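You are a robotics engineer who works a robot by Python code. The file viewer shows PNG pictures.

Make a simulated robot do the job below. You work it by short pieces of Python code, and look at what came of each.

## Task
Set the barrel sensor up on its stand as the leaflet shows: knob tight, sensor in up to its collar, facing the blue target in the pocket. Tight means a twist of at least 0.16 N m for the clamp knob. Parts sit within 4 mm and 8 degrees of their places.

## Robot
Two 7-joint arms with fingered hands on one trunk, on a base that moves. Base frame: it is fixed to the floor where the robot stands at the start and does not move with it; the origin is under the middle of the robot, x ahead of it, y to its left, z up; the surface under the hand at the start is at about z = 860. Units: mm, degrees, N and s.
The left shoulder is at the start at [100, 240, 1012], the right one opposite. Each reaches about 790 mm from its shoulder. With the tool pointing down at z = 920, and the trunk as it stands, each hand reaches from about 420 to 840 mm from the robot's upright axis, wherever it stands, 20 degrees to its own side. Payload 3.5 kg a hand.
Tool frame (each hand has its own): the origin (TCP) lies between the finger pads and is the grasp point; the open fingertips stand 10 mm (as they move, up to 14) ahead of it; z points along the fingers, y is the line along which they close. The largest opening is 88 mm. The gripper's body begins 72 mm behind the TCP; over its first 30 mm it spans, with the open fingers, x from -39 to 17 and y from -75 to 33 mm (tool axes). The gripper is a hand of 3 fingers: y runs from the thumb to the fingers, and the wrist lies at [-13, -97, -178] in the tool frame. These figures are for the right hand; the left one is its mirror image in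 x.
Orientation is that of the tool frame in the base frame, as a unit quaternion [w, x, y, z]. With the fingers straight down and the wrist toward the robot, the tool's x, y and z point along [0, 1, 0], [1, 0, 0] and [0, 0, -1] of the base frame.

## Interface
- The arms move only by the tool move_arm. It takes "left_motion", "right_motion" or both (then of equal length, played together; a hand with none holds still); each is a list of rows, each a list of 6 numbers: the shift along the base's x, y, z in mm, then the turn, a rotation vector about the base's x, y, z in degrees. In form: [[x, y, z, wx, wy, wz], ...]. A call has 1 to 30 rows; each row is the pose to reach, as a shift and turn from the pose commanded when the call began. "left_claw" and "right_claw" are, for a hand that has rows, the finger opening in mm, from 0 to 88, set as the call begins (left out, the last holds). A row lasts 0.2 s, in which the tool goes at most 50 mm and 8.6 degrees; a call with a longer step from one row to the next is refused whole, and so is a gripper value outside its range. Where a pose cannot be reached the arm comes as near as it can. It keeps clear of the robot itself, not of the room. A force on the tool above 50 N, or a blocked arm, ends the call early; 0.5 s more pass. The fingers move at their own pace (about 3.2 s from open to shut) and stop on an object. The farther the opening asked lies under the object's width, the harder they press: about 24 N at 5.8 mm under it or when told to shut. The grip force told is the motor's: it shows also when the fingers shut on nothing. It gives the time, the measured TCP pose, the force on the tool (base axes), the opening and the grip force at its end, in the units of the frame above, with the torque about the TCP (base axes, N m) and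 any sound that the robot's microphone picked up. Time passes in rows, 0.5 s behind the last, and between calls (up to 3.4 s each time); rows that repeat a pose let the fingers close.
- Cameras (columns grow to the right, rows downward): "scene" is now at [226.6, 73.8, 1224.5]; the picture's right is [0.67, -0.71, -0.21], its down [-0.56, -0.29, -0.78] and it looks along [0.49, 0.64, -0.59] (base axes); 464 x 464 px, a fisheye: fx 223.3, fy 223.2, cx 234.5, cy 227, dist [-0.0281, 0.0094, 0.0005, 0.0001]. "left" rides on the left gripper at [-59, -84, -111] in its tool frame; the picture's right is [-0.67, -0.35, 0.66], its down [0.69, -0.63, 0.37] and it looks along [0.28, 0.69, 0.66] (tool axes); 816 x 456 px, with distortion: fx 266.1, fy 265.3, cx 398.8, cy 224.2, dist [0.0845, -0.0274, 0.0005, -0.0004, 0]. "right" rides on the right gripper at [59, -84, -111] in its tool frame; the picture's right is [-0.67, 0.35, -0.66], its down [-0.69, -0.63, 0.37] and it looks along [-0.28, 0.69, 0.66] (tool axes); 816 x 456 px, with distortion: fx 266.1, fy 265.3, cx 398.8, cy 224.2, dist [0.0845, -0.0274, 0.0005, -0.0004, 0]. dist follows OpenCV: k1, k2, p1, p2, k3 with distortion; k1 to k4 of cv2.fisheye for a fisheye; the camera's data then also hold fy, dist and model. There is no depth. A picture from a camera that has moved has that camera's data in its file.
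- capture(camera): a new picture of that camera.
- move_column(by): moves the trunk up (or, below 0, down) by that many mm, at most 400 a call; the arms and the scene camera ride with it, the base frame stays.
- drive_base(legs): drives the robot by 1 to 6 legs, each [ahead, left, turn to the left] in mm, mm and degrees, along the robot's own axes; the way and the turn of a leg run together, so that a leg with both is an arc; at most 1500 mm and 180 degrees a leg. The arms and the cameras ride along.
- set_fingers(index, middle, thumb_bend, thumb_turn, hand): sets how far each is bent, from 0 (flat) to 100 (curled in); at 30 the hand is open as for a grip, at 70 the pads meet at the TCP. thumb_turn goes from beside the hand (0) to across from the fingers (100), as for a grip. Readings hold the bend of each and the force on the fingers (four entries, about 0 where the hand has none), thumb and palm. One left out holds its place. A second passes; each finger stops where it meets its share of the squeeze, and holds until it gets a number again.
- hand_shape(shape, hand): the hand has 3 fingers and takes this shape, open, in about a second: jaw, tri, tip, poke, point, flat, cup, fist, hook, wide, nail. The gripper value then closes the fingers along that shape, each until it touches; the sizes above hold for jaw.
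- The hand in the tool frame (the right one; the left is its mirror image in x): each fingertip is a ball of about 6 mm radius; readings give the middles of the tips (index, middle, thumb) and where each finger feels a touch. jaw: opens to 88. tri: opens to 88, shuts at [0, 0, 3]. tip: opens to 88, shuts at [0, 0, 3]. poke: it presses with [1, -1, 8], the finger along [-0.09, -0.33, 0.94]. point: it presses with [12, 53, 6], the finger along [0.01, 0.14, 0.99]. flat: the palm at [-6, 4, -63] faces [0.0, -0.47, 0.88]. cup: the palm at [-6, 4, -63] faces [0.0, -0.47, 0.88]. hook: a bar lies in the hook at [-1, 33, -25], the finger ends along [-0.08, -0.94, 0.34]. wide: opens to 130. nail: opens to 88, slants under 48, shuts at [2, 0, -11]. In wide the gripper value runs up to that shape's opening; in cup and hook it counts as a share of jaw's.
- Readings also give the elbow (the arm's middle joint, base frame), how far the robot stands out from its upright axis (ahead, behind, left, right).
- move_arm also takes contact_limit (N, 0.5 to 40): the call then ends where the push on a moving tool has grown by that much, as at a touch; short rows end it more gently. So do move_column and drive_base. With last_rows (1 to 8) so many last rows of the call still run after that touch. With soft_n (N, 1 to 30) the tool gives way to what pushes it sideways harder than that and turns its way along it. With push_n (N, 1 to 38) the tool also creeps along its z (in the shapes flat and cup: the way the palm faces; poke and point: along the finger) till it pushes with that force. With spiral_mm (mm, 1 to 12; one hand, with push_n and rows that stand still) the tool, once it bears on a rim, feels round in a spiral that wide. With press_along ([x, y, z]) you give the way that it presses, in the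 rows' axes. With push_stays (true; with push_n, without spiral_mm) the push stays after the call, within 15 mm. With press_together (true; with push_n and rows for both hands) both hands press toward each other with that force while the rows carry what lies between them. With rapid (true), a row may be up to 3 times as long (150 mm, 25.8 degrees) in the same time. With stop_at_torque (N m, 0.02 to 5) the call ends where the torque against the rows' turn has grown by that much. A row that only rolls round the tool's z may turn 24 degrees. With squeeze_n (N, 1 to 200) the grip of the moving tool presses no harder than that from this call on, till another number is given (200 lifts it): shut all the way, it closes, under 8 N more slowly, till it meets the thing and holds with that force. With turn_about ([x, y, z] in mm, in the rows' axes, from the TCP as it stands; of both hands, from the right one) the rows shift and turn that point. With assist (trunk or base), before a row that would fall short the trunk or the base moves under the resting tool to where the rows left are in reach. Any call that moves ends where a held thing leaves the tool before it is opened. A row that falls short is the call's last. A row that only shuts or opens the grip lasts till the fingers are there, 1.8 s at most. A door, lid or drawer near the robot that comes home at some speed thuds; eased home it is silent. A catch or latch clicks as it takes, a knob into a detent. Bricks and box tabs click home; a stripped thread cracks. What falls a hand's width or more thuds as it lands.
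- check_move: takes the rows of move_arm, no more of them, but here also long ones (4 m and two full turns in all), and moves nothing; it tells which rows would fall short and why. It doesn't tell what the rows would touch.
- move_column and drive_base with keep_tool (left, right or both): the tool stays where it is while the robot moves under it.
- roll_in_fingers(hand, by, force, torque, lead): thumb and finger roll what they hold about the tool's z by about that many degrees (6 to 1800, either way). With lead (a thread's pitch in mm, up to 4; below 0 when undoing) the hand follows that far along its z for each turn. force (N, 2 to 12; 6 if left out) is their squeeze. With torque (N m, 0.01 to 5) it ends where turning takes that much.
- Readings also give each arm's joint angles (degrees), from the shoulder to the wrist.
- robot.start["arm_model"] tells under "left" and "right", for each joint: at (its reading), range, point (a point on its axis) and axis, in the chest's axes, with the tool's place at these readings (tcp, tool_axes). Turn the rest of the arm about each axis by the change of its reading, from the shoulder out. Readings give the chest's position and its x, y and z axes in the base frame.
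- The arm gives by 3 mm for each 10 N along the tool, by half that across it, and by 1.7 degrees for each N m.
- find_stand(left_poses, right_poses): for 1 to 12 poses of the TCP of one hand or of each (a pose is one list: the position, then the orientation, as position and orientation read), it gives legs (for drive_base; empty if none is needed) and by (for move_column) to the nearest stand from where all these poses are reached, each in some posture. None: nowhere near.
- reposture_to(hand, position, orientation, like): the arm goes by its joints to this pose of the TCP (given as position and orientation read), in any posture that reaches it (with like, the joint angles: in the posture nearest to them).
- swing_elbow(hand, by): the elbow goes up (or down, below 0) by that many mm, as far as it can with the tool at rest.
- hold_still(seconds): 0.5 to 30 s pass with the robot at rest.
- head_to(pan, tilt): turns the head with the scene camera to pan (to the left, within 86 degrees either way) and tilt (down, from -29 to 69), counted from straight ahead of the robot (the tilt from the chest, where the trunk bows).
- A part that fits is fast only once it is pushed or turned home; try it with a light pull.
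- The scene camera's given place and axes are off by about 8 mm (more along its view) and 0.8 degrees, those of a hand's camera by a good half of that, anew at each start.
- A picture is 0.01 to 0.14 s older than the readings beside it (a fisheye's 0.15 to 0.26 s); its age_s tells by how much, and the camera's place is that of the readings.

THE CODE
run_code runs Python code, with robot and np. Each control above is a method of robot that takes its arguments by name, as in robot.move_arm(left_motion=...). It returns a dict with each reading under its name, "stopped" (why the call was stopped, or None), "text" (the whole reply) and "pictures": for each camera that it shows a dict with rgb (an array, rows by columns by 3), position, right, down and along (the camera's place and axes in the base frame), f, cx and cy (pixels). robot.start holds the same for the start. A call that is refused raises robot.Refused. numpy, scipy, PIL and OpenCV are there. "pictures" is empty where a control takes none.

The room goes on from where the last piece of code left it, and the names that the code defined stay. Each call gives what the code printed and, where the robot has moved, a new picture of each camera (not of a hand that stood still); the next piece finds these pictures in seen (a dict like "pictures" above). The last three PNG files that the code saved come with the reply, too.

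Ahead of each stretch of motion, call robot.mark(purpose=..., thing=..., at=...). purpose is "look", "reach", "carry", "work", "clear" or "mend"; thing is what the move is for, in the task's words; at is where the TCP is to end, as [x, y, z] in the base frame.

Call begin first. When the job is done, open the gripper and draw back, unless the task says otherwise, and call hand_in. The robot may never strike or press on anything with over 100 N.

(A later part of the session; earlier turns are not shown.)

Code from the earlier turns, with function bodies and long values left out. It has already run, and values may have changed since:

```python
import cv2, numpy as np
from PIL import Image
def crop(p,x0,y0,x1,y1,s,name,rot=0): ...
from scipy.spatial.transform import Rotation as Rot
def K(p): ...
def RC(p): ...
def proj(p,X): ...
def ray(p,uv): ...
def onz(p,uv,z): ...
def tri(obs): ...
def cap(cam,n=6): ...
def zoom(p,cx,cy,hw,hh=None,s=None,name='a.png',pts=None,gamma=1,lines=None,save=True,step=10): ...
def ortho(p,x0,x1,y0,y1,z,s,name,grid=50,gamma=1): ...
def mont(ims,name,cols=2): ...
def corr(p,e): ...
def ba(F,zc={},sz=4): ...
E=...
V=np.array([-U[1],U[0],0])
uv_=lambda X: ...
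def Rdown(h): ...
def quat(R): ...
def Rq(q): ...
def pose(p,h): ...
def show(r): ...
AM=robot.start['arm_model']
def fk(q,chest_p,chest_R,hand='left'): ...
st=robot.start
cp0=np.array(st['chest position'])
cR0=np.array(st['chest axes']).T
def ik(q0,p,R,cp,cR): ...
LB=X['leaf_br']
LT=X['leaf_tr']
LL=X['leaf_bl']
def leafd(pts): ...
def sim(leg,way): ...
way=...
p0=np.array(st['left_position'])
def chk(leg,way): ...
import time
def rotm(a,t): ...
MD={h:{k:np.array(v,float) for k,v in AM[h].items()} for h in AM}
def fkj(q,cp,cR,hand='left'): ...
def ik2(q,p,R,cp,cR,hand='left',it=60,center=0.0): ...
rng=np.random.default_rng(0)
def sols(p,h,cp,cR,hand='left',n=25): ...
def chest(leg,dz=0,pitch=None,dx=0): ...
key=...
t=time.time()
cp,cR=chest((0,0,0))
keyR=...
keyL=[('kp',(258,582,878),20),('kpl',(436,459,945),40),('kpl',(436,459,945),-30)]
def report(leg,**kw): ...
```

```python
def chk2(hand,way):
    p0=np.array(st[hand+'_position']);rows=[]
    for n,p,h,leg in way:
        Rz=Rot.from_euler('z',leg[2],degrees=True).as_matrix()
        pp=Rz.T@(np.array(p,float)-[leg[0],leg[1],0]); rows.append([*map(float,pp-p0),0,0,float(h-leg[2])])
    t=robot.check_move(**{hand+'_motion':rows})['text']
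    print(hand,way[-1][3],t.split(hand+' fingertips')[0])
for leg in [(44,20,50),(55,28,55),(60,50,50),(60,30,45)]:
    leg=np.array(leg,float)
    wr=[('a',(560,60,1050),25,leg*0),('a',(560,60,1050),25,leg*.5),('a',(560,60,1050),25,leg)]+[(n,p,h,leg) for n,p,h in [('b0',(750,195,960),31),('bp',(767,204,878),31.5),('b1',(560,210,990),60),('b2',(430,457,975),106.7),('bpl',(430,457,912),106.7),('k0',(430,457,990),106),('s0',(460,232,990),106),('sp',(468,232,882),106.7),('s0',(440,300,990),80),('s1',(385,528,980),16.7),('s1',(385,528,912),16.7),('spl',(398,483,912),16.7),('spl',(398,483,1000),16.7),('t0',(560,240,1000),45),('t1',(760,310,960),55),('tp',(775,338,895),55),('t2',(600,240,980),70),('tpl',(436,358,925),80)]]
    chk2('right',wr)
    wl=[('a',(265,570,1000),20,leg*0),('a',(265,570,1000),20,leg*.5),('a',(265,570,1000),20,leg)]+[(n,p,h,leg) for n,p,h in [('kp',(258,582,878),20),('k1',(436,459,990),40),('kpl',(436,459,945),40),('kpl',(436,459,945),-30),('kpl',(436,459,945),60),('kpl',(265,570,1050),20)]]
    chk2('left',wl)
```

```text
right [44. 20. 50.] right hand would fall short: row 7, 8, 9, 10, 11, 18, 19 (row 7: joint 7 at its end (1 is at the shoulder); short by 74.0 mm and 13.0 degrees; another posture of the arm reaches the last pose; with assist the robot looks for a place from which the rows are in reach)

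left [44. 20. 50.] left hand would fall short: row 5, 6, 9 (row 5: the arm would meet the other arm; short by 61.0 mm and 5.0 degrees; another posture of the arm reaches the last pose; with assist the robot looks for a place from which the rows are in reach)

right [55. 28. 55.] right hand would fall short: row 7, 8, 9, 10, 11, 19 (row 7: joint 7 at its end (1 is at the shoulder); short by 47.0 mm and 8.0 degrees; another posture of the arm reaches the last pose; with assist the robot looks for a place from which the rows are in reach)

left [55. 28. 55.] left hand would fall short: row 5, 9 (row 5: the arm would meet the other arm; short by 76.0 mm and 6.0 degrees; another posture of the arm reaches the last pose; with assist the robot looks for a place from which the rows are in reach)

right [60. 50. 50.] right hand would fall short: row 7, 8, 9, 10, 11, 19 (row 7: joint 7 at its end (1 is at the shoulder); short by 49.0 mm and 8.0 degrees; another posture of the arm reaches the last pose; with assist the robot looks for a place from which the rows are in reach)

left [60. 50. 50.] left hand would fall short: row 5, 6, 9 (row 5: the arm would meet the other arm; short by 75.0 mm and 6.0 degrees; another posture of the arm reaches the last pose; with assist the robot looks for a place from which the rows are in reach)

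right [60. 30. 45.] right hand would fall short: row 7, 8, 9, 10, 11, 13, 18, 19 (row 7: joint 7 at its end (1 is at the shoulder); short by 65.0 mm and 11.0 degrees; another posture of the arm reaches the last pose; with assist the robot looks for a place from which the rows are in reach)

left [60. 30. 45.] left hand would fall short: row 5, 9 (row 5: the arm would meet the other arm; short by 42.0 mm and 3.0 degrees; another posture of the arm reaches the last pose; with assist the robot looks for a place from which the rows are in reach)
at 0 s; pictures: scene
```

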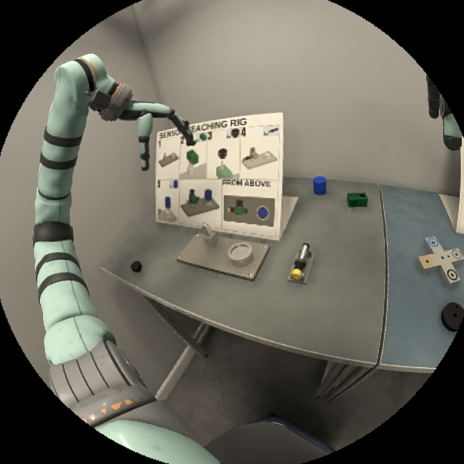

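```python
leg=np.array([55,26,50.])
wl=[('a',(400,424,1128),0,leg*.5),('a',(400,424,1128),0,leg)]+[(n,p,h,leg) for n,p,h in [('a',(265,570,980),30),('kp',(258,582,878),30),('k1',(436,459,990),40),('kpl',(436,459,945),40),('kpl',(436,459,945),-30),('kpl',(436,459,945),80),('kpl',(265,570,1000),30)]]
chk2('left',wl)
def simh(hand,q,way):
    q=np.array(q,float);pl,hl,ll=np.array(way[0][1],float),way[0][2],way[0][3]
    for n,p2,h2,l2 in way:
        dm=1e9;em=0
        for a in np.linspace(0,1,7)[1:]:
            cp,cR=chest(ll+(l2-ll)*a)
            q,e,pts=ik2(q,pl+(np.array(p2)-pl)*a,Rdown(hl+(h2-hl)*a),cp,cR,hand,it=16,center=.15); dm=min(dm,leafd(pts));em=max(e,em)
        pl,hl,ll=np.array(p2,float),h2,l2; print(n,q.round(),'err %.1f leaf %.0f'%(em,dm),'elbow',pts[3].round(),'v %.0f'%(pts[3]@V))
simh('left',st['left_joint angles'],[('a',(400,424,1128),0,leg*0)]+wl)
A=(590,60,1060)
wr=[('a',A,25,leg*0),('a',A,25,leg*.5),('a',A,25,leg)]+[(n,p,h,leg) for n,p,h,_ in wr[3:]]
simh('right',[100,50,-50,80,100,-95,80],wr)
cp,cR=chest((0,0,0))
q0=np.array(st['right_joint angles'])
for A,h in [((590,60,1060),25),((560,60,1150),25),((560,120,1120),25),((620,0,1120),25),((520,150,1190),20)]:
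    q1,e,_=ik2([120,45,-65,80,100,-95,90],np.array(A,float),Rdown(h),cp,cR,'right')
    T=np.array([fkj(q0+(q1-q0)*a,cp,cR,'right')[0] for a in np.linspace(0,1,21)])
    d=T[-1]-T[0];s_=np.clip((T-T[0])@d/(d@d),0,1);dev=np.linalg.norm(T-T[0]-s_[:,None]*d,axis=1)
    print(A,q1.round(),round(e,1),dev.max().round(),T[5].round(),T[10].round(),T[15].round())
```

```text
left [55. 26. 50.] left hand would fall short: row 3, 4, 5, 6, 7, 8, 9 (row 3: the arm would meet the other arm; short by 247.0 mm and 30.0 degrees; another posture of the arm reaches the last pose; with assist the robot looks for a place from which the rows are in reach)

a [ -12.  102.   82.  104.  147. -128.   71.] err 0.0 leaf 326 elbow [ 131.  529. 1095.] v 469
a [-27. 134.  82.  94. 141. -90.  47.] err 0.0 leaf 326 elbow [  51.  512. 1192.] v 476
a [-34. 147.  92.  80. 144. -79.  35.] err 138.7 leaf 326 elbow [ -65.  490. 1202.] v 488
a [-36. 137.  69. 107. 116. -61.  55.] err 97.0 leaf 335 elbow [-111.  505. 1176.] v 515
kp [-40. 140.  55. 111.  96. -41.  60.] err 0.0 leaf 291 elbow [ -97.  514. 1164.] v 520
k1 [-44. 147.  87.  94. 109. -80.  94.] err 186.6 leaf 279 elbow [ -57.  510. 1173.] v 504
kpl [-49. 147.  87.  98. 102. -78.  99.] err 191.4 leaf 300 elbow [ -55.  518. 1158.] v 512
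kpl [-57. 147.  89.  80. 146. -62. -14.] err 178.9 leaf 279 elbow [ -54.  528. 1135.] v 522
kpl [ -46.  147.   85.   96.  120. -110.  151.] err 255.9 leaf 279 elbow [ -56.  513. 1166.] v 508
kpl [-41. 137.  78. 104. 117. -68.  55.] err 202.8 leaf 309 elbow [-111.  510. 1167.] v 521
a [ 119.   32.  -54.   78.  107. -108.   80.] err 0.0 leaf 371 elbow [ 419. -237. 1115.] v -347
a [ 112.   77.  -54.  114.  123. -117.  101.] err 0.0 leaf 371 elbow [ 506. -257. 1126.] v -391
a [ 112.  129.  -54.  133.  138. -113.   96.] err 0.0 leaf 371 elbow [ 491. -254. 1120.] v -384
b0 [105. 101. -77. 104. 103. -81.  74.] err 0.0 leaf 215 elbow [ 584. -137. 1112.] v -299
bp [ 96.  98. -81. 103.  91. -66.  74.] err 0.0 leaf 214 elbow [ 594. -125. 1094.] v -290
b1 [113. 106. -69. 133. 116. -83.  72.] err 0.0 leaf 201 elbow [ 568. -161. 1125.] v -317
b2 [112.  53. -67.  95. 116. -75.  34.] err 0.0 leaf 158 elbow [ 579.  108. 1096.] v -63
bpl [105.  52. -69.  99. 107. -69.  34.] err 0.0 leaf 128 elbow [ 587.  107. 1063.] v -66
k0 [113.  53. -67.  94. 118. -77.  35.] err 0.0 leaf 134 elbow [ 577.  109. 1105.] v -62
s0 [103.  99. -56. 133. 134. -71.  28.] err 0.0 leaf 171 elbow [ 586. -127. 1118.] v -290
sp [ 88.  98. -64. 139. 110. -53.  23.] err 0.0 leaf 193 elbow [ 593. -130. 1091.] v -295
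s0 [115.  80. -65. 132. 114. -85.  79.] err 0.0 leaf 196 elbow [ 601.  -30. 1131.] v -201
s1 [ 137.   19.  -93.   64.  126. -115.  142.] err 0.0 leaf 231 elbow [ 417.  228. 1166.] v 98
s1 [ 134.   18. -100.   69.  121. -105.  143.] err 0.0 leaf 214 elbow [ 420.  235. 1146.] v 105
spl [ 139.   26. -106.   85.  122.  -99.  147.] err 0.0 leaf 214 elbow [ 443.  206. 1182.] v 70
spl [ 143.   29.  -99.   79.  131. -111.  144.] err 0.0 leaf 221 elbow [ 440.  189. 1209.] v 55
t0 [124.  96. -79. 130. 114. -96.  98.] err 0.0 leaf 203 elbow [ 583. -110. 1142.] v -273
t1 [108.  82. -79.  82. 111. -71.  41.] err 0.0 leaf 129 elbow [ 609.  -41. 1104.] v -214
tp [101.  76. -80.  76. 105. -62.  38.] err 0.0 leaf 134 elbow [ 615.  -12. 1076.] v -188
t2 [112. 102. -75. 121. 116. -73.  49.] err 0.0 leaf 127 elbow [ 579. -140. 1122.] v -301
tpl [115.  69. -78. 126.  97. -75.  81.] err 0.0 leaf 166 elbow [ 600.   28. 1118.] v -145
(590, 60, 1060) [ 124.   35.  -64.   78.  110. -100.   78.] 0.0 253.0 [ 359.  204. 1230.] [ 456.  223. 1367.] [ 629.  140. 1259.]
(560, 60, 1150) [ 135.   35.  -62.   70.  122. -109.   78.] 0.0 296.0 [ 346.  211. 1263.] [ 441.  213. 1432.] [ 609.  126. 1330.]
(560, 120, 1120) [ 135.   25.  -63.   64.  116. -106.   79.] 0.1 300.0 [ 347.  223. 1252.] [ 435.  247. 1412.] [ 605.  178. 1310.]
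(620, 0, 1120) [ 127.   40.  -61.   68.  117. -104.   66.] 0.0 289.0 [ 364.  200. 1262.] [ 480.  184. 1430.] [ 665.   70. 1319.]
(520, 150, 1190) [ 147.   16.  -62.   47.  124. -115.   84.] 0.1 317.0 [ 335.  239. 1285.] [ 418.  254. 1472.] [ 578.  188. 1371.]
at 0 s; pictures: scene
```

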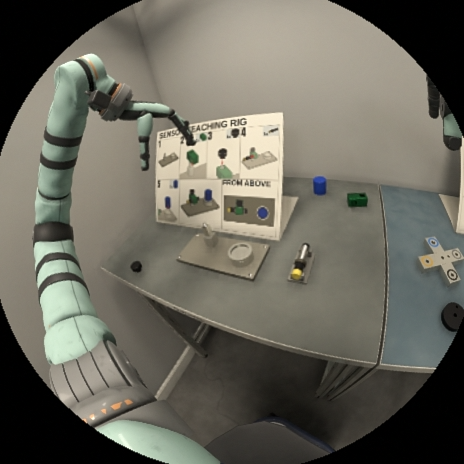

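```python
out=[]
for x in (540,600,660,700):
  for y in (-80,0,80,140):
    for z in (960,1000,1050):
      for h in (10,31,50):
        for qs in ([120,45,-65,80,100,-95,90],[125,45,-100,80,100,-65,90]):
            q1,e,_=ik2(qs,np.array((x,y,z),float),Rdown(h),cp,cR,'right')
            if e>1: continue
            T=np.array([fkj(q0+(q1-q0)*a,cp,cR,'right')[0] for a in np.linspace(0,1,13)])
            d=T[-1]-T[0];s_=np.clip((T-T[0])@d/(d@d),0,1);dev=np.linalg.norm(T-T[0]-s_[:,None]*d,axis=1)
            out.append((dev.max().round(),(x,y,z,h),q1.round(),T[3].round(),T[6].round(),T[9].round()))
out.sort(key=lambda a:a[0])
for o in out[:12]: print(o)
for o in [o for o in out if o[1][3]==31 and o[1][1]>=80][:10]: print(o)
for hov,h in [((265,570,1000),20),((275,560,990),30),((300,530,1010),20)]:
    wl=[('a',hov,h,leg*0),('a',hov,h,leg*.5),('a',hov,h,leg)]+[(n,p,h,leg) for n,p,h in [('kp',(258,582,878),30)]]
    chk2('left',wl)
    simh('left',st['left_joint angles'],[('a',(400,424,1128),0,leg*0)]+wl+[('k',(436,459,960),40,leg)])
```

```text
(np.float64(129.0), (540, -80, 960, 10), array([ 138.,   63., -101.,  117.,  102.,  -73.,   98.]), array([ 380.,  145., 1170.]), array([ 446.,  166., 1227.]), array([ 574.,   68., 1137.]))
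(np.float64(134.0), (540, -80, 960, 31), array([131.,  68., -95., 115., 105., -63.,  67.]), array([ 376.,  135., 1172.]), array([ 444.,  151., 1241.]), array([ 584.,   53., 1152.]))
(np.float64(142.0), (540, -80, 1000, 10), array([142.,  64., -99., 113., 110., -77.,  93.]), array([ 373.,  149., 1185.]), array([ 443.,  166., 1263.]), array([ 579.,   61., 1177.]))
(np.float64(145.0), (540, -80, 1000, 31), array([135.,  69., -93., 112., 113., -67.,  64.]), array([ 370.,  139., 1187.]), array([ 442.,  151., 1276.]), array([ 588.,   47., 1191.]))
(np.float64(152.0), (540, 0, 960, 31), array([133.,  54., -94., 108., 103., -65.,  76.]), array([ 370.,  154., 1167.]), array([ 428.,  193., 1230.]), array([ 565.,  123., 1144.]))
(np.float64(153.0), (540, -80, 960, 50), array([124.,  70., -89., 111., 116., -58.,  35.]), array([ 369.,  131., 1179.]), array([ 449.,  142., 1264.]), array([ 604.,   39., 1164.]))
(np.float64(153.0), (540, 0, 960, 50), array([127.,  56., -88., 105., 112., -59.,  46.]), array([ 364.,  149., 1172.]), array([ 431.,  184., 1250.]), array([ 583.,  112., 1158.]))
(np.float64(154.0), (540, -80, 960, 31), array([104.,  64., -60., 115., 104., -88.,  73.]), array([ 365.,  157., 1192.]), array([ 452.,  152., 1289.]), array([ 602.,   44., 1168.]))
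(np.float64(155.0), (540, -80, 960, 10), array([112.,  62., -69., 117., 103., -99., 103.]), array([ 369.,  165., 1191.]), array([ 455.,  166., 1277.]), array([ 593.,   57., 1153.]))
(np.float64(164.0), (540, 0, 960, 10), array([ 140.,   49., -100.,  108.,  104.,  -75.,  104.]), array([ 372.,  166., 1166.]), array([ 431.,  209., 1220.]), array([ 559.,  136., 1130.]))
(np.float64(164.0), (540, 0, 1000, 31), array([136.,  55., -92., 105., 111., -68.,  72.]), array([ 364.,  158., 1182.]), array([ 426.,  193., 1264.]), array([ 570.,  118., 1183.]))
(np.float64(165.0), (540, -80, 1000, 50), array([128.,  70., -87., 108., 123., -64.,  34.]), array([ 364.,  137., 1194.]), array([ 448.,  141., 1298.]), array([ 609.,   32., 1201.]))
(np.float64(190.0), (540, 80, 960, 31), array([135.,  40., -93.,  97., 104., -67.,  81.]), array([ 365.,  175., 1166.]), array([ 420.,  234., 1228.]), array([ 556.,  187., 1142.]))
(np.float64(200.0), (540, 80, 1000, 31), array([138.,  40., -91.,  94., 111., -70.,  77.]), array([ 360.,  178., 1181.]), array([ 418.,  234., 1262.]), array([ 562.,  182., 1180.]))
(np.float64(208.0), (540, 80, 960, 31), array([115.,  36., -67.,  97.,  99., -92.,  85.]), array([ 358.,  195., 1183.]), array([ 429.,  238., 1273.]), array([ 578.,  179., 1159.]))
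(np.float64(208.0), (600, 80, 960, 31), array([130.,  36., -91.,  82., 107., -66.,  67.]), array([ 378.,  180., 1177.]), array([ 460.,  236., 1253.]), array([ 620.,  176., 1159.]))
(np.float64(218.0), (540, 80, 1050, 31), array([142.,  41., -89.,  89., 119., -75.,  73.]), array([ 354.,  184., 1199.]), array([ 420.,  233., 1304.]), array([ 570.,  173., 1228.]))
(np.float64(219.0), (540, 140, 960, 31), array([136.,  29., -92.,  86., 106., -68.,  81.]), array([ 363.,  191., 1169.]), array([ 419.,  264., 1234.]), array([ 557.,  232., 1145.]))
(np.float64(220.0), (600, 80, 1000, 31), array([133.,  36., -90.,  79., 113., -70.,  64.]), array([ 373.,  184., 1191.]), array([ 460.,  235., 1285.]), array([ 625.,  169., 1196.]))
(np.float64(221.0), (540, 80, 1000, 31), array([119.,  36., -65.,  94., 105., -95.,  84.]), array([ 352.,  198., 1198.]), array([ 426.,  236., 1304.]), array([ 579.,  174., 1195.]))
(np.float64(225.0), (600, 80, 960, 31), array([113.,  32., -66.,  82.,  98., -88.,  72.]), array([ 371.,  199., 1195.]), array([ 464.,  237., 1297.]), array([ 636.,  167., 1179.]))
(np.float64(229.0), (540, 140, 1000, 31), array([138.,  29., -90.,  83., 113., -72.,  77.]), array([ 358.,  195., 1183.]), array([ 418.,  264., 1267.]), array([ 562.,  226., 1183.]))
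left [55. 26. 50.] every row is in reach

a [ -12.  102.   82.  104.  147. -128.   71.] err 0.0 leaf 326 elbow [ 131.  529. 1095.] v 469
a [ -30.   64.   94.  117.  133. -127.   58.] err 0.0 leaf 330 elbow [-20. 515. 965.] v 499
a [-15.  96.  61. 117. 123. -94.  53.] err 0.0 leaf 346 elbow [ -92.  551. 1059.] v 554
a [-29. 138.  62. 102. 129. -57.  34.] err 0.0 leaf 346 elbow [-113.  496. 1188.] v 508
kp [-38. 141.  53. 111.  96. -40.  59.] err 0.0 leaf 291 elbow [ -95.  512. 1167.] v 518
k [-47. 147.  86.  97. 104. -79.  97.] err 189.1 leaf 275 elbow [ -55.  515. 1164.] v 509
left [55. 26. 50.] every row is in reach

a [ -12.  102.   82.  104.  147. -128.   71.] err 0.0 leaf 326 elbow [ 131.  529. 1095.] v 469
a [ -30.   64.   91.  122.  127. -127.   71.] err 0.0 leaf 329 elbow [-18. 516. 965.] v 499
a [-14.  98.  58. 121. 117. -95.  69.] err 0.0 leaf 336 elbow [ -84.  552. 1070.] v 553
a [-29. 141.  62. 106. 119. -59.  54.] err 0.0 leaf 336 elbow [-100.  495. 1193.] v 503
kp [-40. 140.  55. 111.  96. -41.  60.] err 0.0 leaf 291 elbow [ -96.  513. 1164.] v 520
k [-47. 147.  86.  97. 104. -79.  97.] err 189.1 leaf 275 elbow [ -55.  515. 1164.] v 509
left [55. 26. 50.] every row is in reach

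a [ -12.  102.   82.  104.  147. -128.   71.] err 0.0 leaf 326 elbow [ 131.  529. 1095.] v 469
a [ -29.   70.   92.  121.  133. -125.   68.] err 0.0 leaf 328 elbow [  3. 526. 984.] v 503
a [-18. 105.  63. 118. 122. -89.  60.] err 0.0 leaf 332 elbow [ -65.  550. 1099.] v 546
a [-32. 144.  69. 103. 126. -60.  45.] err 0.0 leaf 332 elbow [ -82.  495. 1195.] v 498
kp [-40. 140.  55. 111.  96. -41.  60.] err 0.0 leaf 291 elbow [ -96.  513. 1164.] v 519
k [-47. 147.  86.  97. 104. -79.  97.] err 189.1 leaf 275 elbow [ -55.  515. 1164.] v 509
at 0 s; pictures: scene
```

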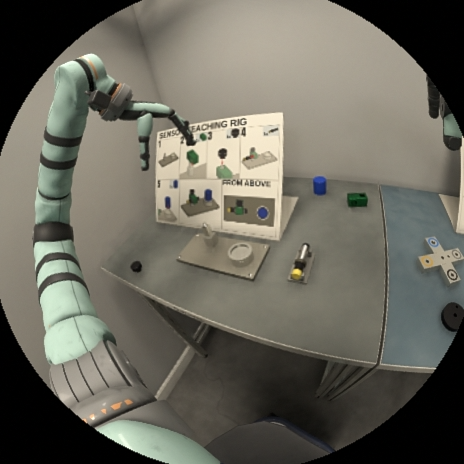

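```python
for A in [(600,20,980),(620,0,980),(640,-20,970),(580,40,980)]:
    q1,e,_=ik2([125,45,-100,80,100,-65,90],np.array(A,float),Rdown(31),cp,cR,'right')
    T=np.array([fkj(q0+(q1-q0)*a,cp,cR,'right')[0] for a in np.linspace(0,1,13)])
    d=T[-1]-T[0];s_=np.clip((T-T[0])@d/(d@d),0,1);dev=np.linalg.norm(T-T[0]-s_[:,None]*d,axis=1)
    print(A,q1.round(),dev.max().round())
    simh('right',q1,[('a',A,31,leg*0),('a',A,31,leg*.5),('a',A,31,leg),('b',(750,195,960),31,leg)])
last=dict(st)
CMD={h:(np.array(st[h+'_position'],float),Rdown(0)) for h in('left','right')}
def upd(r,hands=('left','right'),full=False):
    global last
    last={**last,**r}
    print('t',r.get('t'),'stopped',r['stopped'])
    if full: print(r['text']); return r
    for h in hands:
        if h+'_position' in r:
            R=Rq(r[h+'_orientation'])
            print(h,r[h+'_position'],'h %.1f'%np.degrees(np.arctan2(R[1,1],R[0,1])),'z',R[:,2].round(3).tolist(),'F',r[h+'_force'],'T',r[h+'_torque'],'open',r[h+'_opening'],'grip',r[h+'_grip_force'],'ff',r[h+'_finger forces'],'q',np.round(r[h+'_joint angles']).tolist(),'elbow',r[h+'_elbow'])
    known=set(st.keys())
    ex={k:v for k,v in r.items() if k not in known}
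    if ex: print(ex)
    return r
def sync(h): CMD[h]=(np.array(last[h+'_position'],float),Rq(last[h+'_orientation']))
from scipy.ndimage import gaussian_filter1d
def path(h,wps,speed=40,turn=7.5,n=None,smooth=0.07):
    p0,R0_=CMD[h]; P=[np.zeros(6)]
    for p,R in wps:
        R=Rdown(R) if np.isscalar(R) else R
        P.append(np.r_[np.array(p,float)-p0,np.degrees(Rot.from_matrix(R@R0_.T).as_rotvec())])
    P=np.array(P);D=np.diff(P,axis=0)
    L=np.r_[0,np.cumsum(np.maximum(np.linalg.norm(D[:,:3],axis=1)/speed,np.linalg.norm(D[:,3:],axis=1)/turn)+1e-6)]
    s=np.linspace(0,L[-1],401);Q=np.array([np.interp(s,L,P[:,i]) for i in range(6)]).T
    if len(wps)>1 and smooth:
        Qe=np.vstack([2*Q[0]-Q[:0:-1],Q,2*Q[-1]-Q[-2::-1]]);Q=gaussian_filter1d(Qe,400*smooth,axis=0)[400:801]
    n=n or min(30,int(np.ceil(L[-1]))+2)
    w=np.ones(n)
    if n>=3: w[0]=.5;w[-1]=.35
    if n>=5: w[-2]=.75;w[1]=.9
    a=np.cumsum(w)/w.sum()*400
    return np.array([np.interp(a,np.arange(401),Q[:,i]) for i in range(6)]).T
def go(left=None,right=None,speed=40,turn=7.5,hold=0,n=None,smooth=0.07,check=False,full=False,**kw):
    W={h:w for h,w in(('left',left),('right',right)) if w is not None}
    n=n or max(len(path(h,w,speed,turn)) for h,w in W.items())
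    rows={h:path(h,w,speed,turn,n,smooth) for h,w in W.items()}
    args={h+'_motion':np.vstack([r]+[r[-1:]]*hold).round(3).tolist() for h,r in rows.items()}
    if check: t=robot.check_move(**args)['text']; print(t); return t.startswith('every row')
    r=robot.move_arm(**args,**kw); upd(r,W.keys(),full)
    for h,w in W.items():
        if r['stopped'] or 'push_n' in kw or 'soft_n' in kw: sync(h)
        else: CMD[h]=(np.array(w[-1][0],float),Rdown(w[-1][1]) if np.isscalar(w[-1][1]) else w[-1][1])
    return r
def mark(p,t,a): robot.mark(purpose=p,thing=t,at=[float(x) for x in a])
def shot(cam,n=6):
    p=cap(cam,n);p['cam']=cam
    if cam!='scene':
        p['tcp']=np.array(last[cam+'_position']);p['R']=Rq(last[cam+'_orientation']);p['tips']=np.array(last[cam+'_fingertips'])
    return p
print(robot.capture(camera='left').keys())
go(left=[((262,572,1000),20)],check=True)
```

```text
(600, 20, 980) [131.  47. -91.  90. 110. -66.  63.] 191.0
a [130.  47. -91.  90. 110. -67.  64.] err 0.0 leaf 389 elbow [ 391. -296. 1167.] v -396
a [132.  93. -95. 124. 107. -78.  80.] err 0.0 leaf 389 elbow [ 455. -320. 1153.] v -437
a [ 132.  144.  -85.  142.  122. -101.   76.] err 0.0 leaf 389 elbow [ 447. -296. 1049.] v -412
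b [ 126.  101. -101.  104.  102.  -77.   73.] err 0.0 leaf 215 elbow [ 579. -137. 1128.] v -297
(620, 0, 980) [129.  48. -91.  87. 111. -66.  58.] 199.0
a [129.  48. -91.  87. 111. -66.  58.] err 0.0 leaf 406 elbow [ 392. -305. 1161.] v -405
a [132.  95. -97. 122. 108. -76.  73.] err 0.0 leaf 406 elbow [ 448. -331. 1147.] v -446
a [131. 147. -86. 138. 121. -99.  68.] err 0.0 leaf 406 elbow [ 436. -301. 1044.] v -414
b [ 126.  101. -101.  104.  102.  -77.   73.] err 0.0 leaf 215 elbow [ 579. -137. 1128.] v -297
(640, -20, 970) [126.  49. -90.  84. 111. -65.  53.] 206.0
a [126.  49. -90.  84. 111. -65.  53.] err 0.0 leaf 422 elbow [ 395. -313. 1150.] v -413
a [130.  98. -98. 119. 107. -73.  66.] err 0.0 leaf 422 elbow [ 443. -341. 1140.] v -454
a [130. 147. -89. 135. 118. -95.  60.] err 14.4 leaf 409 elbow [ 435. -302. 1045.] v -414
b [ 125.  101. -100.  104.  102.  -77.   73.] err 0.0 leaf 215 elbow [ 579. -137. 1128.] v -297
(580, 40, 980) [133.  45. -92.  92. 109. -67.  69.] 186.0
a [131.  45. -89.  92. 108. -69.  69.] err 0.0 leaf 374 elbow [ 393. -285. 1170.] v -386
a [132.  89. -93. 127. 107. -81.  86.] err 0.0 leaf 374 elbow [ 464. -305. 1158.] v -426
a [ 132.  141.  -84.  144.  123. -103.   84.] err 12.7 leaf 374 elbow [ 462. -287. 1058.] v -408
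b [ 125.  101. -100.  104.  102.  -77.   73.] err 0.0 leaf 215 elbow [ 579. -137. 1128.] v -297
dict_keys(['stopped', 'text', 'taken', 'pictures'])
every row is in reach
left fingertips at the last pose, as now bent (base frame): [[308.0, 583.0, 1001.0], [304.0, 597.0, 1000.0], [213.0, 554.0, 1002.0]]
at 0 s; pictures: scene
```

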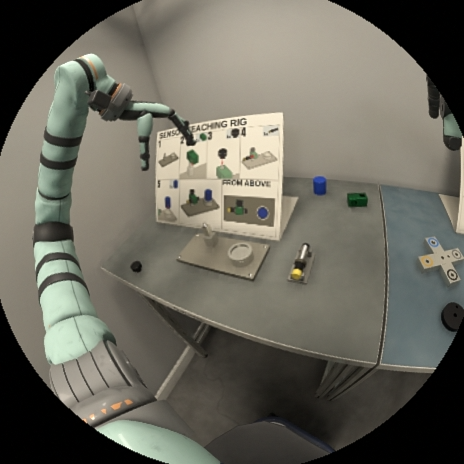

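```python
mark('reach','clamp knob',(262,572,1000))
r=go(left=[((262,572,1000),20)],left_claw=60)
L1=shot('left')
q1,e,_=ik2([125,45,-100,80,100,-65,90],np.array((590,-10,980.)),Rdown(18),cp,cR,'right')
print(q1)
mark('reach','green clamp',(590,-10,980))
try:
    r=upd(robot.reposture_to(hand='right',position=[590,-10,980],orientation=quat(Rdown(18)),like=q1.round(1).tolist()),full=True)
    CMD['right']=(np.array((590,-10,980.)),Rdown(18))
except robot.Refused as ex: print('refused',ex)
```

```text
t 2.2 stopped None
left [260.7, 572.6, 1000.8] h 20.0 z [-0.001, -0.002, -1.0] F [-0.4, 0.4, 0.7] T [-0.01, 0.0, 0.0] open 63.2 grip 0.1 ff [0.1, 0.0, 0.0, 0.1, 0.0, 0.1] q [-23.0, 64.0, 93.0, 116.0, 137.0, -137.0, 64.0] elbow [-6.7, 517.1, 950.5]
{"left joints allow a turn about the tool's z of": [50.0, -80.0]}
[134.86  50.21 -95.95  96.86 107.18 -70.88  81.86]
t 6.0 stopped None
t: 6.0
left_position: [260.4, 572.5, 1001.1]
left_orientation: [0.0, 0.573, 0.82, -0.002]
left_force: [-0.5, 1.0, 0.0]
left_torque: [-0.01, 0.01, -0.01]
left_opening: 63.2
left_grip_force: 0.1
left_shape: jaw
left_bend: [43.0, 43.0, 41.0, 99.0]
left_finger forces: [0.0, 0.0, 0.0, 0.0, 0.0, 0.0]
left_fingertips: [[-5.4, 35.8, 4.4], [9.5, 35.3, 2.4], [-0.1, -35.5, 2.9]]
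left_joint angles: [-23.4, 64.0, 93.5, 116.4, 137.2, -136.7, 63.6]
left_elbow: [-6.7, 517.1, 950.5]
right_position: [591.5, -9.3, 978.6]
right_orientation: [0.001, 0.587, 0.81, 0.001]
right_force: [0.9, 0.2, 0.2]
right_torque: [0.03, 0.01, -0.02]
right_opening: 87.7
right_grip_force: 0.0
right_shape: jaw
right_bend: [30.0, 30.0, 30.0, 97.0]
right_finger forces: [0.0, 0.0, 0.1, 0.0, 0.0, 0.0]
right_fingertips: [[5.3, 48.6, 2.0], [-8.5, 50.4, 2.6], [-0.3, -49.6, 1.0]]
right_joint angles: [134.9, 50.4, -96.1, 97.1, 106.5, -70.3, 81.8]
right_elbow: [371.4, -307.4, 1188.9]
trunk travel left (down, up): [-112.0, 343.0]
robot x, y, heading: [-4.7, -1.3, -0.1]
stands out: [656.0, 240.0, 609.0, 375.0]
chest position: [65.1, 1.6, 1022.6]
chest axes: [[0.9515, -0.0005, -0.3076], [0.0, 1.0, -0.0015], [0.3076, 0.0015, 0.9515]]
head pan, tilt: [44.8, 24.5]
at 6 s; pictures: scene, right, left
```

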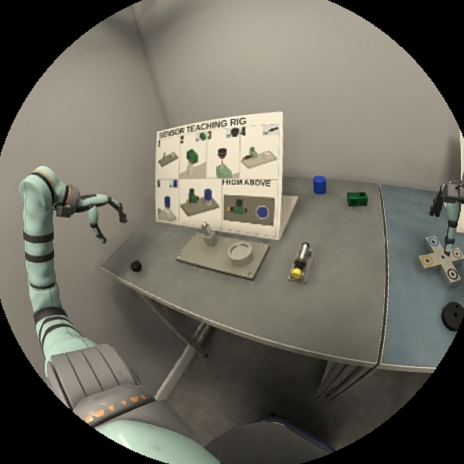

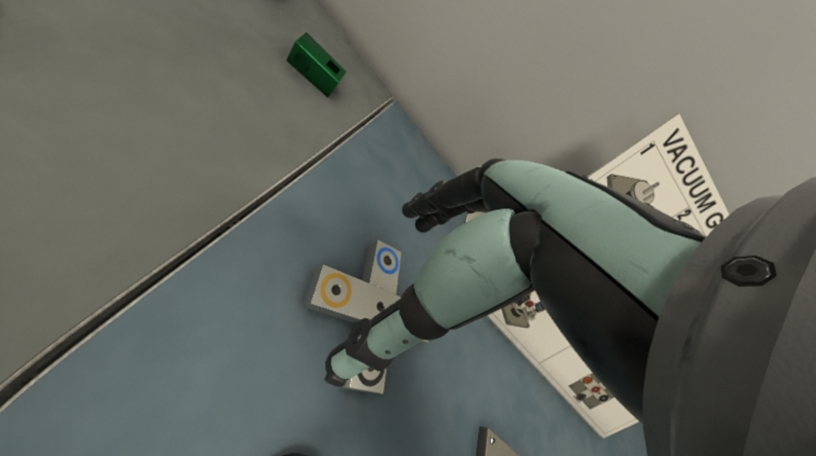

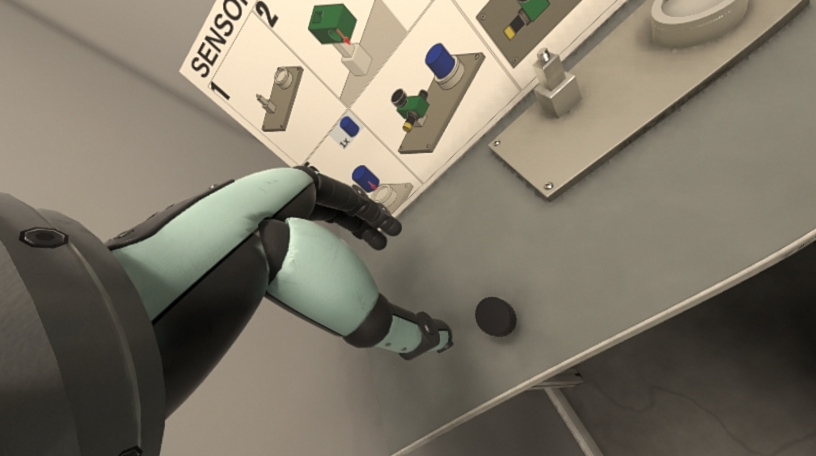

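```python
L1=shot('left');R1=shot('right');S1=shot('scene')
mont([zoom(L1,557,80,42,s=8,save=False),zoom(L1,496,316,28,s=12,save=False,gamma=.5),zoom(R1,316,64,42,s=8,save=False,gamma=.6),zoom(L1,340,42,42,s=8,save=False)],'a.png')
def leafview(p,s=2.5):
    a=np.linspace(1,0,int(300*s));b=np.linspace(1,0,int(420*s));A,B=np.meshgrid(a,b,indexing='ij')
    uv=proj(corr(p,E[p['cam']]),LB+(LT-LB)*A[...,None]+(LL-LB)*B[...,None]).astype(np.float32)
    return cv2.remap(p['rgb'],uv[...,0],uv[...,1],cv2.INTER_CUBIC)
mont([leafview(S1),leafview(L1)],'b.png',1)
```

```text
at 6 s; pictures: a.png, b.png
```

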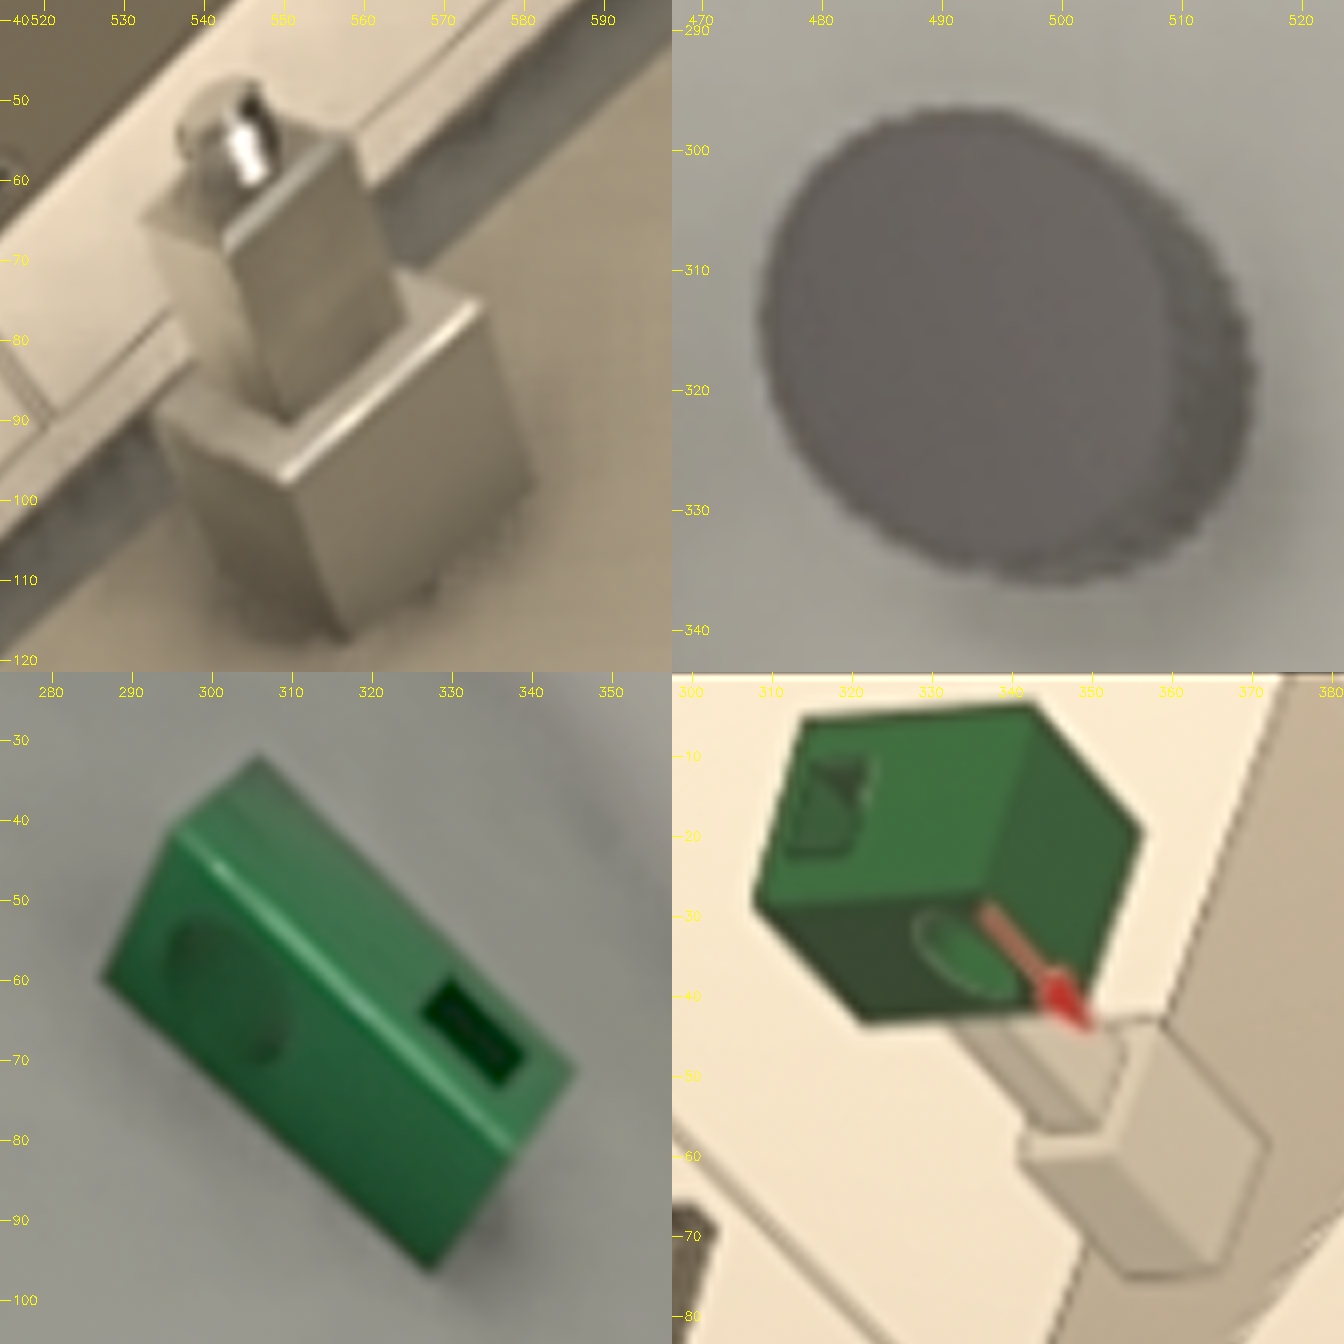

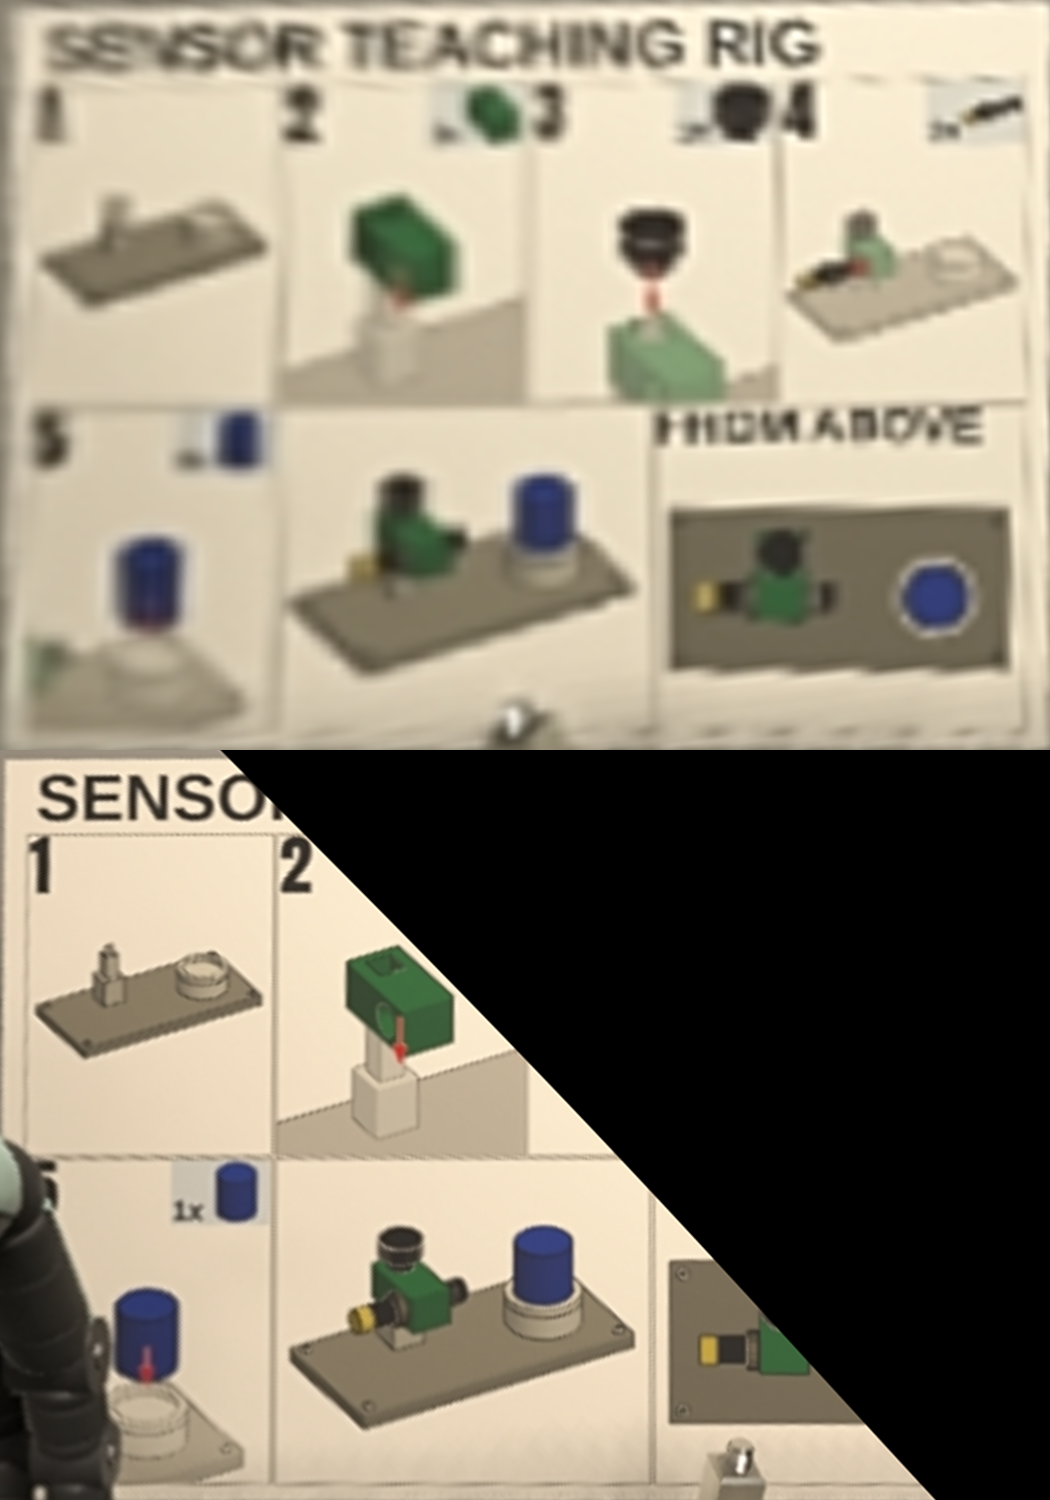

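```python
mark('reach','green clamp',(590,-10,980))
r=upd(robot.drive_base(legs=[[38,0,29]],keep_tool='both'))
print(r['robot x, y, heading'],r['chest position'],r['stands out'])
```

```text
t 10.7 stopped None
left [260.9, 572.4, 1002.2] h 20.0 z [0.003, 0.0, -1.0] F [-0.4, 0.4, 0.0] T [-0.03, 0.01, 0.0] open 63.2 grip 0.1 ff [0.1, 0.1, 0.0, 0.1, 0.0, 0.0] q [5.0, 98.0, 43.0, 115.0, 123.0, -94.0, 52.0] elbow [-99.5, 546.9, 1062.1]
right [590.1, -9.4, 978.6] h 18.0 z [0.003, 0.0, -1.0] F [-1.0, 0.2, 1.2] T [0.0, 0.02, 0.0] open 87.7 grip 0.1 ff [0.1, 0.1, 0.0, 0.0, 0.0, 0.0] q [142.0, 102.0, -103.0, 134.0, 109.0, -92.0, 99.0] elbow [450.2, -335.8, 1145.2]
[38.8, 11.6, 29.2] [91.8, 41.5, 1021.2] [538.0, 247.0, 603.0, 575.0]
at 11 s; pictures: scene
```

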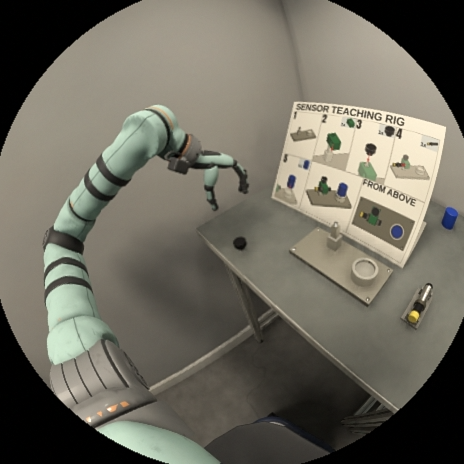

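```python
mark('reach','green clamp',(577,204,980))
r=upd(robot.drive_base(legs=[[22,0,21]],keep_tool='left'))
print(r['robot x, y, heading'],r['chest position'],r['stands out'])
r=upd(robot.head_to(pan=-10,tilt=27))
sync('left');sync('right')
L2=shot('left');R2=shot('right');S2=shot('scene')
Image.fromarray(L2['rgb']).save('a.png')
```

```text
t 14.3 stopped None
left [258.4, 573.5, 1002.4] h 20.1 z [0.006, -0.002, -1.0] F [0.5, 0.1, 0.0] T [-0.02, 0.0, 0.01] open 63.2 grip 0.0 ff [0.1, 0.0, 0.0, 0.0, 0.0, 0.0] q [-15.0, 143.0, 43.0, 102.0, 139.0, -48.0, 24.0] elbow [-112.0, 467.5, 1219.4]
right [577.4, 205.3, 978.2] h 39.2 z [0.0, 0.0, -1.0] F [-0.3, -0.9, 0.2] T [0.01, -0.04, 0.0] open 87.7 grip 0.1 ff [0.0, 0.0, 0.0, 0.0, 0.0, 0.0] q [142.0, 103.0, -103.0, 134.0, 109.0, -92.0, 99.0] elbow [566.3, -148.4, 1147.2]
[55.6, 20.9, 50.0] [95.5, 72.5, 1021.9] [614.0, 264.0, 488.0, 576.0]
t 15.9 stopped None
left [258.7, 573.9, 1002.0] h 20.1 z [0.006, -0.002, -1.0] F [0.7, -0.1, 1.1] T [-0.02, -0.01, 0.02] open 63.2 grip 0.0 ff [0.0, 0.1, 0.1, 0.1, 0.1, 0.0] q [-15.0, 143.0, 43.0, 102.0, 139.0, -48.0, 24.0] elbow [-112.0, 467.5, 1219.4]
right [577.8, 205.5, 977.9] h 39.2 z [0.0, 0.0, -1.0] F [0.1, 0.7, -0.4] T [-0.01, -0.03, 0.0] open 87.7 grip 0.0 ff [0.1, 0.0, 0.0, 0.1, 0.0, 0.1] q [142.0, 103.0, -103.0, 134.0, 109.0, -92.0, 99.0] elbow [566.3, -148.4, 1147.2]
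at 16 s; pictures: scene, right, a.png
```

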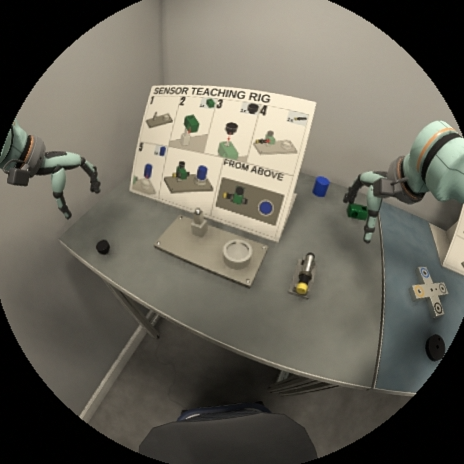

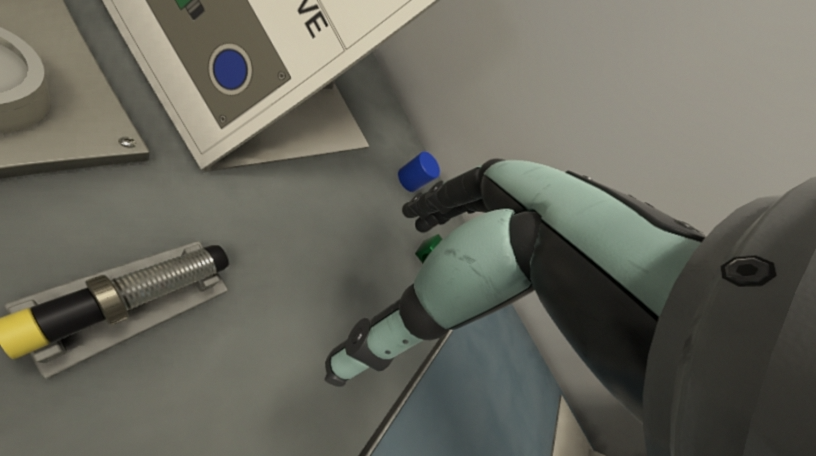

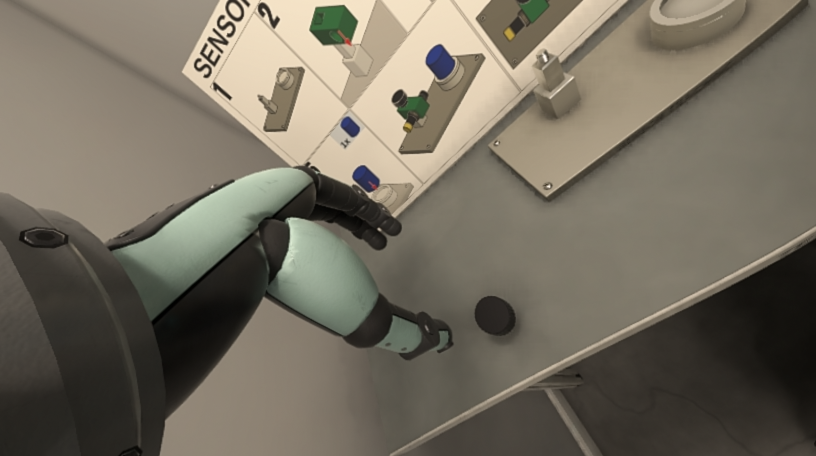

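```python
mont([zoom(R2,135,148,28,s=12,save=False),zoom(R2,215,145,42,s=8,save=False),zoom(R2,255,72,56,s=6,save=False),zoom(L2,522,165,42,s=8,save=False)],'a.png')
zoom(R2,120,310,125,80,s=6,name='b.png',gamma=.7)
mont([zoom(S2,212,245,60,s=6,save=False),zoom(L2,557,80,42,s=8,save=False),zoom(L1,522,165,42,s=8,save=False),zoom(S2,103,247,16,s=21,save=False,gamma=.5)],'c.png')
```

```text
at 16 s; pictures: a.png, b.png, c.png
```

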